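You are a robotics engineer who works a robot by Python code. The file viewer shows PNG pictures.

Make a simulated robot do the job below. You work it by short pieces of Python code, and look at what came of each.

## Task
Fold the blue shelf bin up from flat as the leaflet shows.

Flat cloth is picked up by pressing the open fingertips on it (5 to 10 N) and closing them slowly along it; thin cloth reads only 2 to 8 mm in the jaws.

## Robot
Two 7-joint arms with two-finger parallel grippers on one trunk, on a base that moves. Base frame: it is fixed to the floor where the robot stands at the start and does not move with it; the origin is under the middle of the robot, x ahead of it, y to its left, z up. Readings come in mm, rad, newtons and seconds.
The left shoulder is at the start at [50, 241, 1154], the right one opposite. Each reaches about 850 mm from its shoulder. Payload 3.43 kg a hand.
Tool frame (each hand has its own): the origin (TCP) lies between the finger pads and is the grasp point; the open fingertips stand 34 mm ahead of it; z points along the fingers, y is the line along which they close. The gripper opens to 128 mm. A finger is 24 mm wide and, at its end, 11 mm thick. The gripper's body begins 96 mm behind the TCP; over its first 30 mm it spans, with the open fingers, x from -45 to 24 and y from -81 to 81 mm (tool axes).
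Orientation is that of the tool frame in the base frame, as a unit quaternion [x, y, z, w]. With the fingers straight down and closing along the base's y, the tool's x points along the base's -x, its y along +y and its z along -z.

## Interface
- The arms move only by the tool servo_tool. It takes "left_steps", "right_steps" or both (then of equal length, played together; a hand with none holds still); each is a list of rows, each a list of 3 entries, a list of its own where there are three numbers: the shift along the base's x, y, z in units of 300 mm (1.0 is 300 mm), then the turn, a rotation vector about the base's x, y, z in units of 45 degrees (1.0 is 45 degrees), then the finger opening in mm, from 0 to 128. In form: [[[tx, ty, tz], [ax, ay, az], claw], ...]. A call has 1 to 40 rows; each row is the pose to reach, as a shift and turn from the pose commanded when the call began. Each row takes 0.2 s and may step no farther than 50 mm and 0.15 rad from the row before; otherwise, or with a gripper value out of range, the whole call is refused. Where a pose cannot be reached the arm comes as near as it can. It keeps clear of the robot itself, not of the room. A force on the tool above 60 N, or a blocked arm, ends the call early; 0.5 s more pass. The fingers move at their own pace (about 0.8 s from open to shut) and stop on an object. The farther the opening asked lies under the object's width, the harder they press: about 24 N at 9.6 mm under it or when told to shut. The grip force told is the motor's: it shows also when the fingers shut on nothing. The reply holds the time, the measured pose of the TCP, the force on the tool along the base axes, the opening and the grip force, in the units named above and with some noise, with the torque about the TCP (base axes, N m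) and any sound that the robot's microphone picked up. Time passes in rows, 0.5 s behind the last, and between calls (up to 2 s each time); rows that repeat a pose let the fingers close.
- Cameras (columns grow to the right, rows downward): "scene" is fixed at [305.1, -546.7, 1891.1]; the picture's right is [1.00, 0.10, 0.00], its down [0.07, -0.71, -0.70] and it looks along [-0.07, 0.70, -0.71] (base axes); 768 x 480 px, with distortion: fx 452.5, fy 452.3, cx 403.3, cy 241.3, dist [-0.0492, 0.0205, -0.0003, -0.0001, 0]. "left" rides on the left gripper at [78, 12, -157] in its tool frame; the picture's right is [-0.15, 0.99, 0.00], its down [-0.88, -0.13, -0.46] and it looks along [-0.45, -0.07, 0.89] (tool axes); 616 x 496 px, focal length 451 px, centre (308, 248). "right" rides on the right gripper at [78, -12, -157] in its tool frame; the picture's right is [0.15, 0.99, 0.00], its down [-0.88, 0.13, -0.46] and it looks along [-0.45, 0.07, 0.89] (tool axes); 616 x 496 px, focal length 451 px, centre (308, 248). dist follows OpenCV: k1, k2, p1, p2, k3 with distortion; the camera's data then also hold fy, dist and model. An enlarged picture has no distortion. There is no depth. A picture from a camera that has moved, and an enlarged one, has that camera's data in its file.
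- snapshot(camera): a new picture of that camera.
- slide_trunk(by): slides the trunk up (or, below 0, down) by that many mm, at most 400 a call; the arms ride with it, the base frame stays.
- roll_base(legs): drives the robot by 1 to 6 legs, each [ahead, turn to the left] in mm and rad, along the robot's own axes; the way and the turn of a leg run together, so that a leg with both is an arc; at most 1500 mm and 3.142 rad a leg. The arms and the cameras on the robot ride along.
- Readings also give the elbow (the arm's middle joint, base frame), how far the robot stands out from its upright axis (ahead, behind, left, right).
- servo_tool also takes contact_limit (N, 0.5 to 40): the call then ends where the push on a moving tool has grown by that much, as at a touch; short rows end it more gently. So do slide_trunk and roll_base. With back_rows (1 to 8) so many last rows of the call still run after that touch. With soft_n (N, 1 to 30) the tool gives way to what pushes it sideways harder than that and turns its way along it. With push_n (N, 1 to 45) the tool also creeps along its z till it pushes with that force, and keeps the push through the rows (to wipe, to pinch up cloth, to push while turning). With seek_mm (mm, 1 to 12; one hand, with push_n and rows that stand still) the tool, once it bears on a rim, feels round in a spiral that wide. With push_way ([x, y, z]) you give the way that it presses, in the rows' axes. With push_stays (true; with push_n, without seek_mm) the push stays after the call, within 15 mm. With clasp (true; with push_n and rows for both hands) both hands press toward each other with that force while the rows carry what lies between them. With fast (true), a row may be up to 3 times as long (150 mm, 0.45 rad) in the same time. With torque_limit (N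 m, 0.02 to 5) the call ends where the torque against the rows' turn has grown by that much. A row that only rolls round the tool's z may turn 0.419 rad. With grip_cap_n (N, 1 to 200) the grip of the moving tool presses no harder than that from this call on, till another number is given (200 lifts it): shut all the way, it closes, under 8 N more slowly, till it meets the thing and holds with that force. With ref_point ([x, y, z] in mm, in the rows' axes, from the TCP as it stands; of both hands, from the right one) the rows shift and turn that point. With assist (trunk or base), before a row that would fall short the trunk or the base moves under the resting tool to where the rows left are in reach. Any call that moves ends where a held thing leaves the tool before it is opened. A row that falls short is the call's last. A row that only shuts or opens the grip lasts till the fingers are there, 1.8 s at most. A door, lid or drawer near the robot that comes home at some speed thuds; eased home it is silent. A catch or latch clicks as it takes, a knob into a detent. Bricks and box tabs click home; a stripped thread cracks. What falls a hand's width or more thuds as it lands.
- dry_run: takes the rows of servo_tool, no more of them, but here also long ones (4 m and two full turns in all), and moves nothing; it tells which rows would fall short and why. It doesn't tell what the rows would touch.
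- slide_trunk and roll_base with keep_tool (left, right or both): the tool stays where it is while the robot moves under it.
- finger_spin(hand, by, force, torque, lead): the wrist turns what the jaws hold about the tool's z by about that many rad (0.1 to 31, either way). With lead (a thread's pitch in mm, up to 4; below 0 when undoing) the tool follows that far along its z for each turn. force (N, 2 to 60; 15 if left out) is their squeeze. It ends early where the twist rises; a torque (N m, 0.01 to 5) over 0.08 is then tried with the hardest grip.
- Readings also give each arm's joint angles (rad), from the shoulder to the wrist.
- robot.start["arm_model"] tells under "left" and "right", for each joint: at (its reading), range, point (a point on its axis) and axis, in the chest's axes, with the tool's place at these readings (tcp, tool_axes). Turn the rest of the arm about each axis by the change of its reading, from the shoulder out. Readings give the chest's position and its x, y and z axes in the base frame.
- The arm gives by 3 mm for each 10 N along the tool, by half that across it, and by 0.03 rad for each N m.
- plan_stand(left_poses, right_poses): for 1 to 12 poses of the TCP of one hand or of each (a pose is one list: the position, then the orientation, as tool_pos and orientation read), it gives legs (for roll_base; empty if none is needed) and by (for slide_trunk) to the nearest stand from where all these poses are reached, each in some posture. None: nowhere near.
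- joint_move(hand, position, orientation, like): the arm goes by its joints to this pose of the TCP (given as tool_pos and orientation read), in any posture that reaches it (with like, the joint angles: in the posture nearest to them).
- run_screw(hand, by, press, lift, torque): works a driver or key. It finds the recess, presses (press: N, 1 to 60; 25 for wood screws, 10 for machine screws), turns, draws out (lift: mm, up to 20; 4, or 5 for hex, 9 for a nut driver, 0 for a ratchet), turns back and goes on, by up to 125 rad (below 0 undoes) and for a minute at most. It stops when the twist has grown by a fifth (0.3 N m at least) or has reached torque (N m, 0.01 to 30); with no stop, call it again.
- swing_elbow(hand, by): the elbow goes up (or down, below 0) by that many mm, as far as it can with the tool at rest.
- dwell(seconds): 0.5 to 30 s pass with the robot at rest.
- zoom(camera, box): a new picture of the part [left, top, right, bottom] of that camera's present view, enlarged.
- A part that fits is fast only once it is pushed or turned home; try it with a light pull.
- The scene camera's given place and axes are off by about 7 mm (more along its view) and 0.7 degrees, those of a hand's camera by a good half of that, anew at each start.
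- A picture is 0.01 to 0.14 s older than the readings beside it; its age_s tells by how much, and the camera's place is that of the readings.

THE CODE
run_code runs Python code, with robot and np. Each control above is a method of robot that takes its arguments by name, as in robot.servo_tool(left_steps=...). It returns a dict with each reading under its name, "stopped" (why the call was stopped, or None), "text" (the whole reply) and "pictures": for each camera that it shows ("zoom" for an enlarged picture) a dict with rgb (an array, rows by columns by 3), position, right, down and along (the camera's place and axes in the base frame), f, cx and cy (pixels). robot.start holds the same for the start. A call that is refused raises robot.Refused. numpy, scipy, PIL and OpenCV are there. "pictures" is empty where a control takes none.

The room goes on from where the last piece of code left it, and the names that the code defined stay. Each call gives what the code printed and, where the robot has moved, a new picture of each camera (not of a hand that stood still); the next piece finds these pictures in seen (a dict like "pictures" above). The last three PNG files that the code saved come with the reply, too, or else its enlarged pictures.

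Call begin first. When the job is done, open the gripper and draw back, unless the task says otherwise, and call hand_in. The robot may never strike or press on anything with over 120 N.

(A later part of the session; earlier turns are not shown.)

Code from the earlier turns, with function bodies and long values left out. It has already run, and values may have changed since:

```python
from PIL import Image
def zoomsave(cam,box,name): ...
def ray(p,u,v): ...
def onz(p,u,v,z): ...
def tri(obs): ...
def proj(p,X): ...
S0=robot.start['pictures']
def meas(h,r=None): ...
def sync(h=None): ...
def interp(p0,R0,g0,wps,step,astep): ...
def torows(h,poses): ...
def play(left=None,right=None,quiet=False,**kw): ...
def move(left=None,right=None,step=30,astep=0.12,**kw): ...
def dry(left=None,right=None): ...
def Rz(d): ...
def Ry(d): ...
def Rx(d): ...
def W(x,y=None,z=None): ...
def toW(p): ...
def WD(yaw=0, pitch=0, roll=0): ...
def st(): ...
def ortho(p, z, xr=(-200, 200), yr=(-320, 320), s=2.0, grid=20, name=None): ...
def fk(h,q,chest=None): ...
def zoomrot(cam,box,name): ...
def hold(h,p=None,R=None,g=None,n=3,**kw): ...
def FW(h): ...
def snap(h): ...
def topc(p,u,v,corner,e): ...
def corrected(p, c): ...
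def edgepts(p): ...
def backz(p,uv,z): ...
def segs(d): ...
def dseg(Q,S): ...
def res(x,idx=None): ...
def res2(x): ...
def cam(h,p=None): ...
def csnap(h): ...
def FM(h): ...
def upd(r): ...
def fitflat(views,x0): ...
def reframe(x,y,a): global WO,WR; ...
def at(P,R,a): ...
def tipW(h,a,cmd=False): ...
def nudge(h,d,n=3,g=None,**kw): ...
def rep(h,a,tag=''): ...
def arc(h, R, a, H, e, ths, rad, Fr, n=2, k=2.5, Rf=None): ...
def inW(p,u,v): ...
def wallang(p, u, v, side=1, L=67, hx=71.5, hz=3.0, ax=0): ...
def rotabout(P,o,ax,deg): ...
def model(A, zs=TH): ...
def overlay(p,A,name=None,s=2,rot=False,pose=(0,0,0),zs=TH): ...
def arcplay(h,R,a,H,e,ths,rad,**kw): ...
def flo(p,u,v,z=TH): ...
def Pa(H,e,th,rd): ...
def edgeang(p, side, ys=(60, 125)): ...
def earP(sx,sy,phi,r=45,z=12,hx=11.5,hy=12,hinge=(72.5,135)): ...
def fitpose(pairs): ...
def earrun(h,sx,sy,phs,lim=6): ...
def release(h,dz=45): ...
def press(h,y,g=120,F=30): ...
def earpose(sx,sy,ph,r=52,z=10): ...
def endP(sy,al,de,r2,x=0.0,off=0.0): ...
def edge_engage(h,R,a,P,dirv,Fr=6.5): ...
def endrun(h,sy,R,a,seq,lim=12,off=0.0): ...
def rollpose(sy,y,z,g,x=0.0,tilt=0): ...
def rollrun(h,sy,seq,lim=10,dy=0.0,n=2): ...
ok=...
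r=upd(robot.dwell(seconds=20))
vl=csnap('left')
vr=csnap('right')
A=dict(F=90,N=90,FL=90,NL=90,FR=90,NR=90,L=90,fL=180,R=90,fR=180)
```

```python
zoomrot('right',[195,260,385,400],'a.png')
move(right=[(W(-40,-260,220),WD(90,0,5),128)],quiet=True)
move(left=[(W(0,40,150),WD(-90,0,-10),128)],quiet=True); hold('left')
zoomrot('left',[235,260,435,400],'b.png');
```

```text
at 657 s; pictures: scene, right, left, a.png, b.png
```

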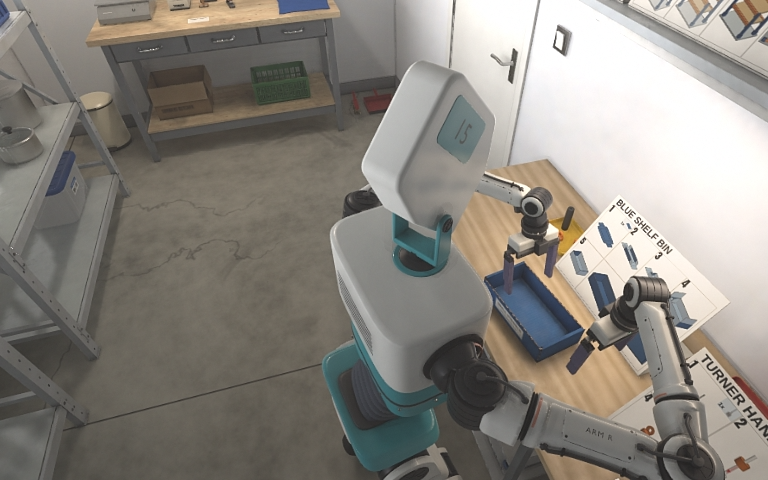

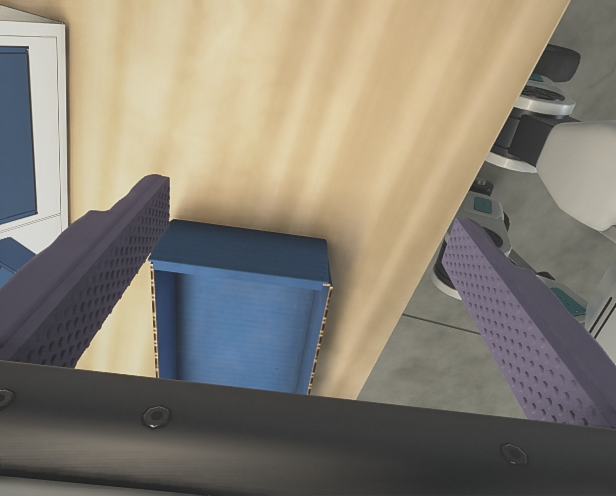

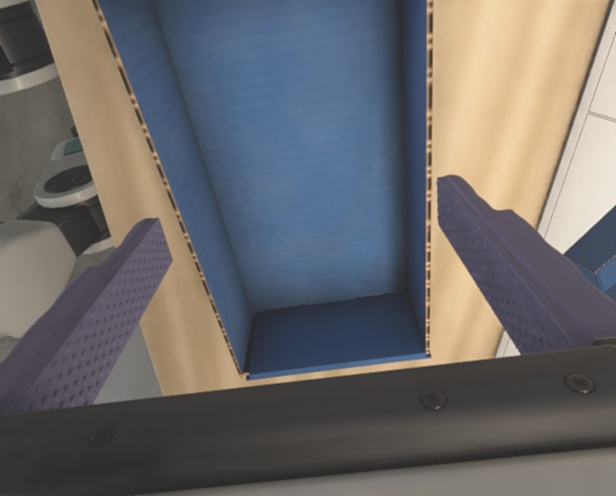

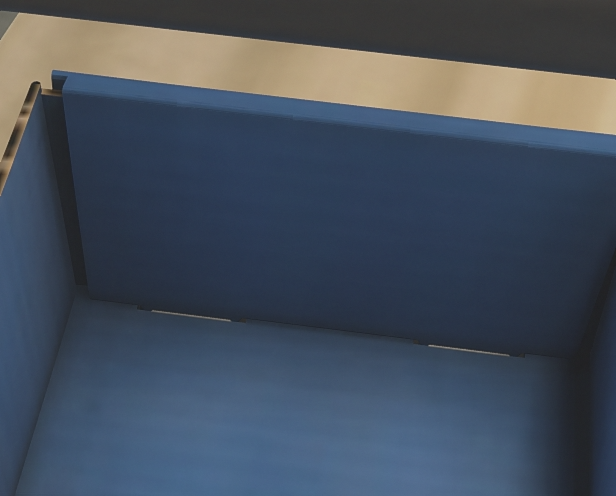

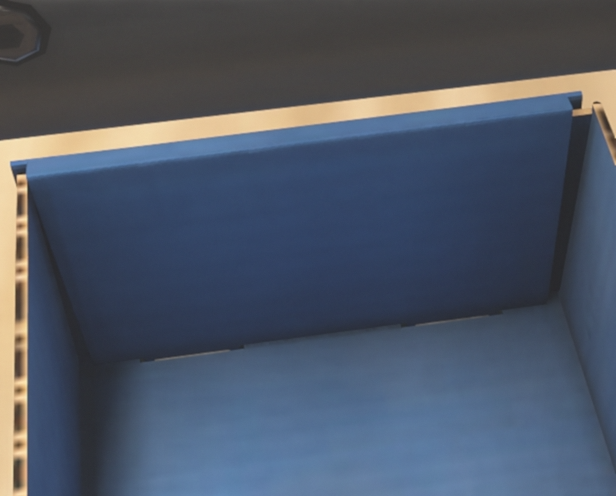

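```python
w=dict(left=[(W(-40,150,230),WD(-60),128),(W(-140,260,260),WD(0),128)],right=[(W(-90,-260,250),WD(45),128),(W(-160,-270,260),WD(0),128)])
print(dry(**w)); move(**w,quiet=True)
r=upd(robot.dwell(seconds=5)); st()
sc=snap('scene')
b=(440,150,768,480)
Image.fromarray(np.hstack([np.array(Image.fromarray(p['rgb']).crop(b).resize((820,825),Image.BICUBIC)) for p in (S0['scene'],sc)])).save('a.png')
zoomsave('scene',[470,250,610,370],'b.png');
```

```text
every row is in reach
left W [-139.8  259.2  258.6] cmd [-140.  260.  260.] z [ 0. -0. -1.] F [-0.2  0.4  0.3] T [-0.02  0.01  0.02] open 128.1 0.1 elb [-328.  480.  423.]
right W [-159.7 -271.3  258.4] cmd [-160. -270.  260.] z [ 0. -0. -1.] F [-0.4 -0.3 -0.1] T [-0.01  0.01  0.02] open 128.2 0.1 elb [-243. -556.  449.]
at 665 s; pictures: scene, right, left, a.png, b.png
```

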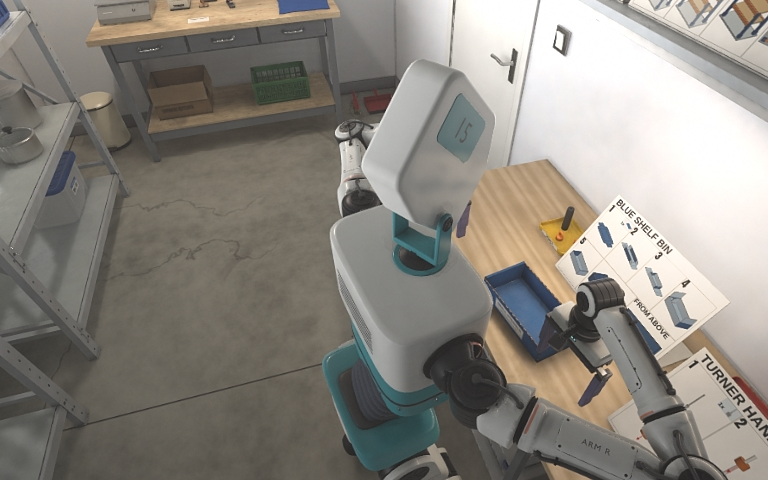

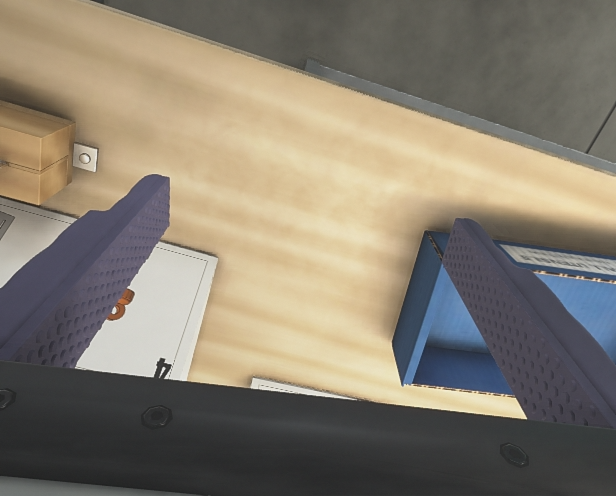

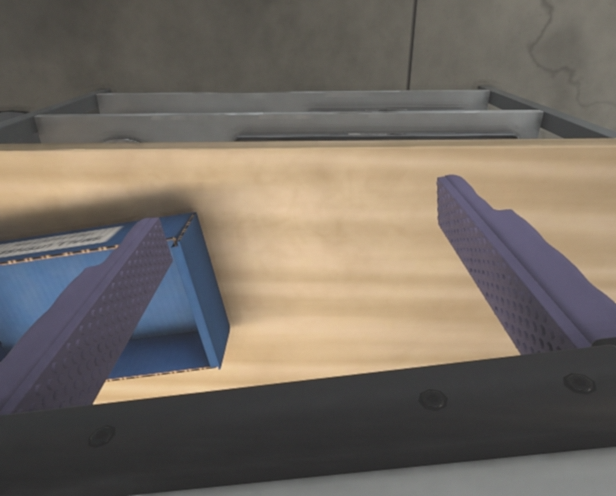

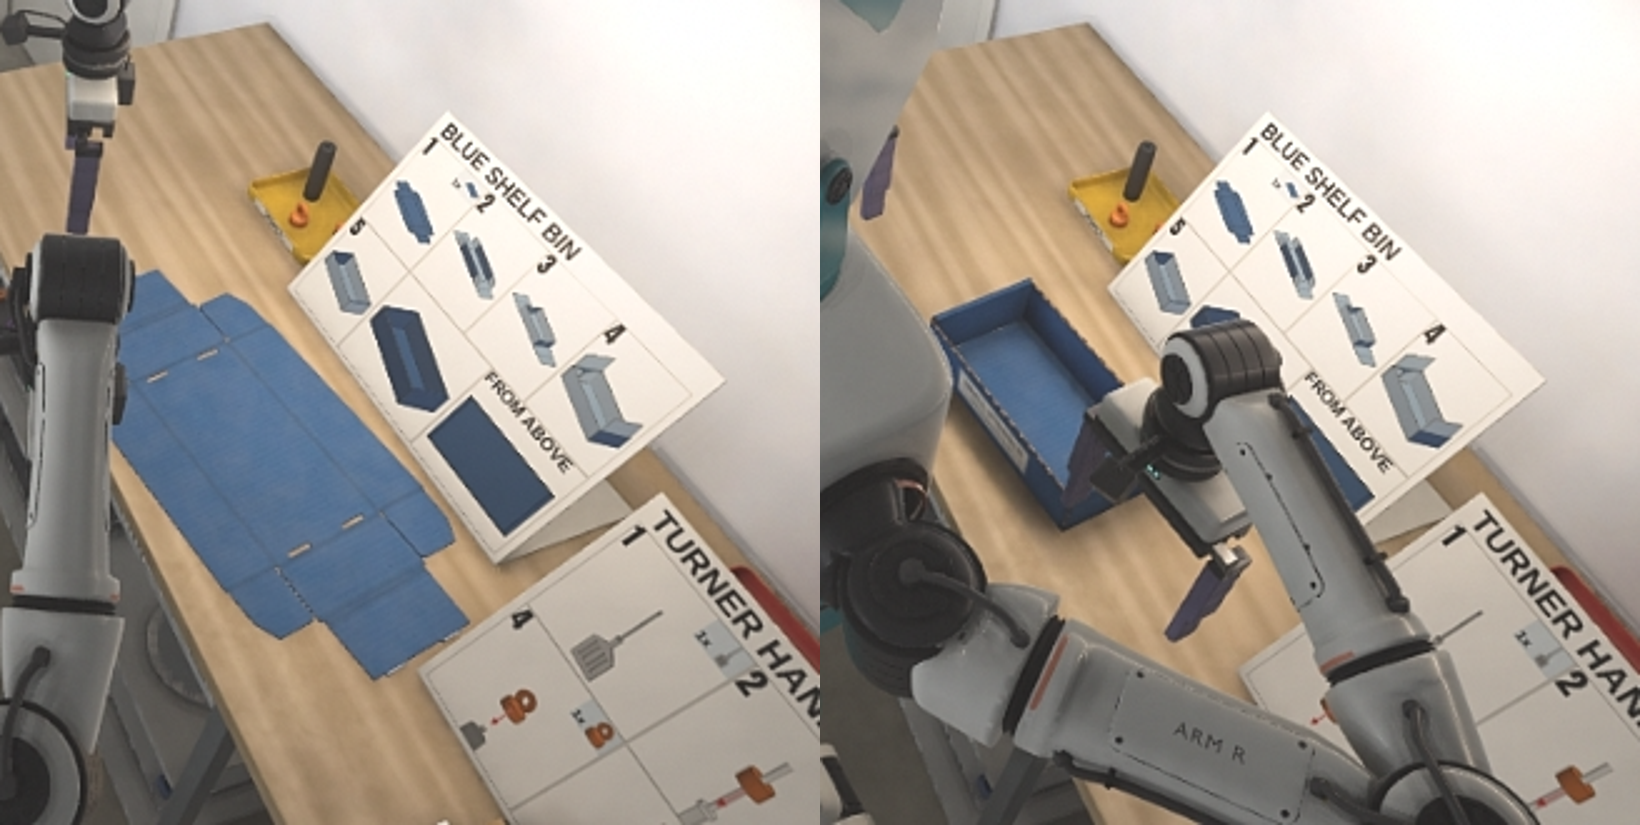

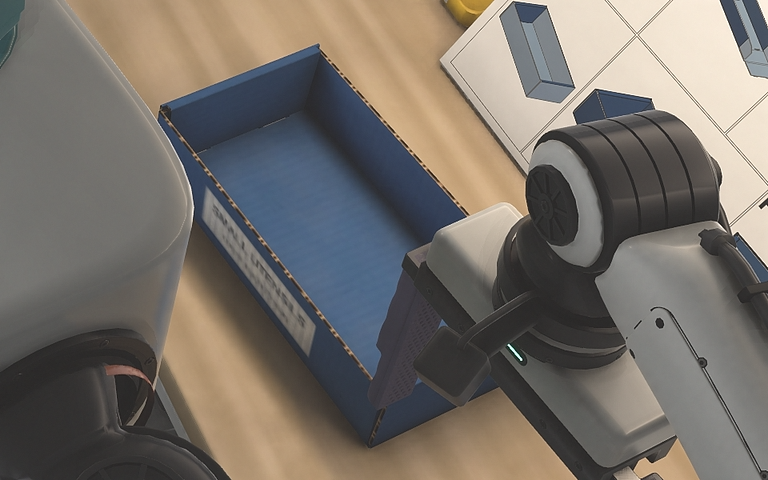

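Request:
hand_in()

```text
Handed in.
```

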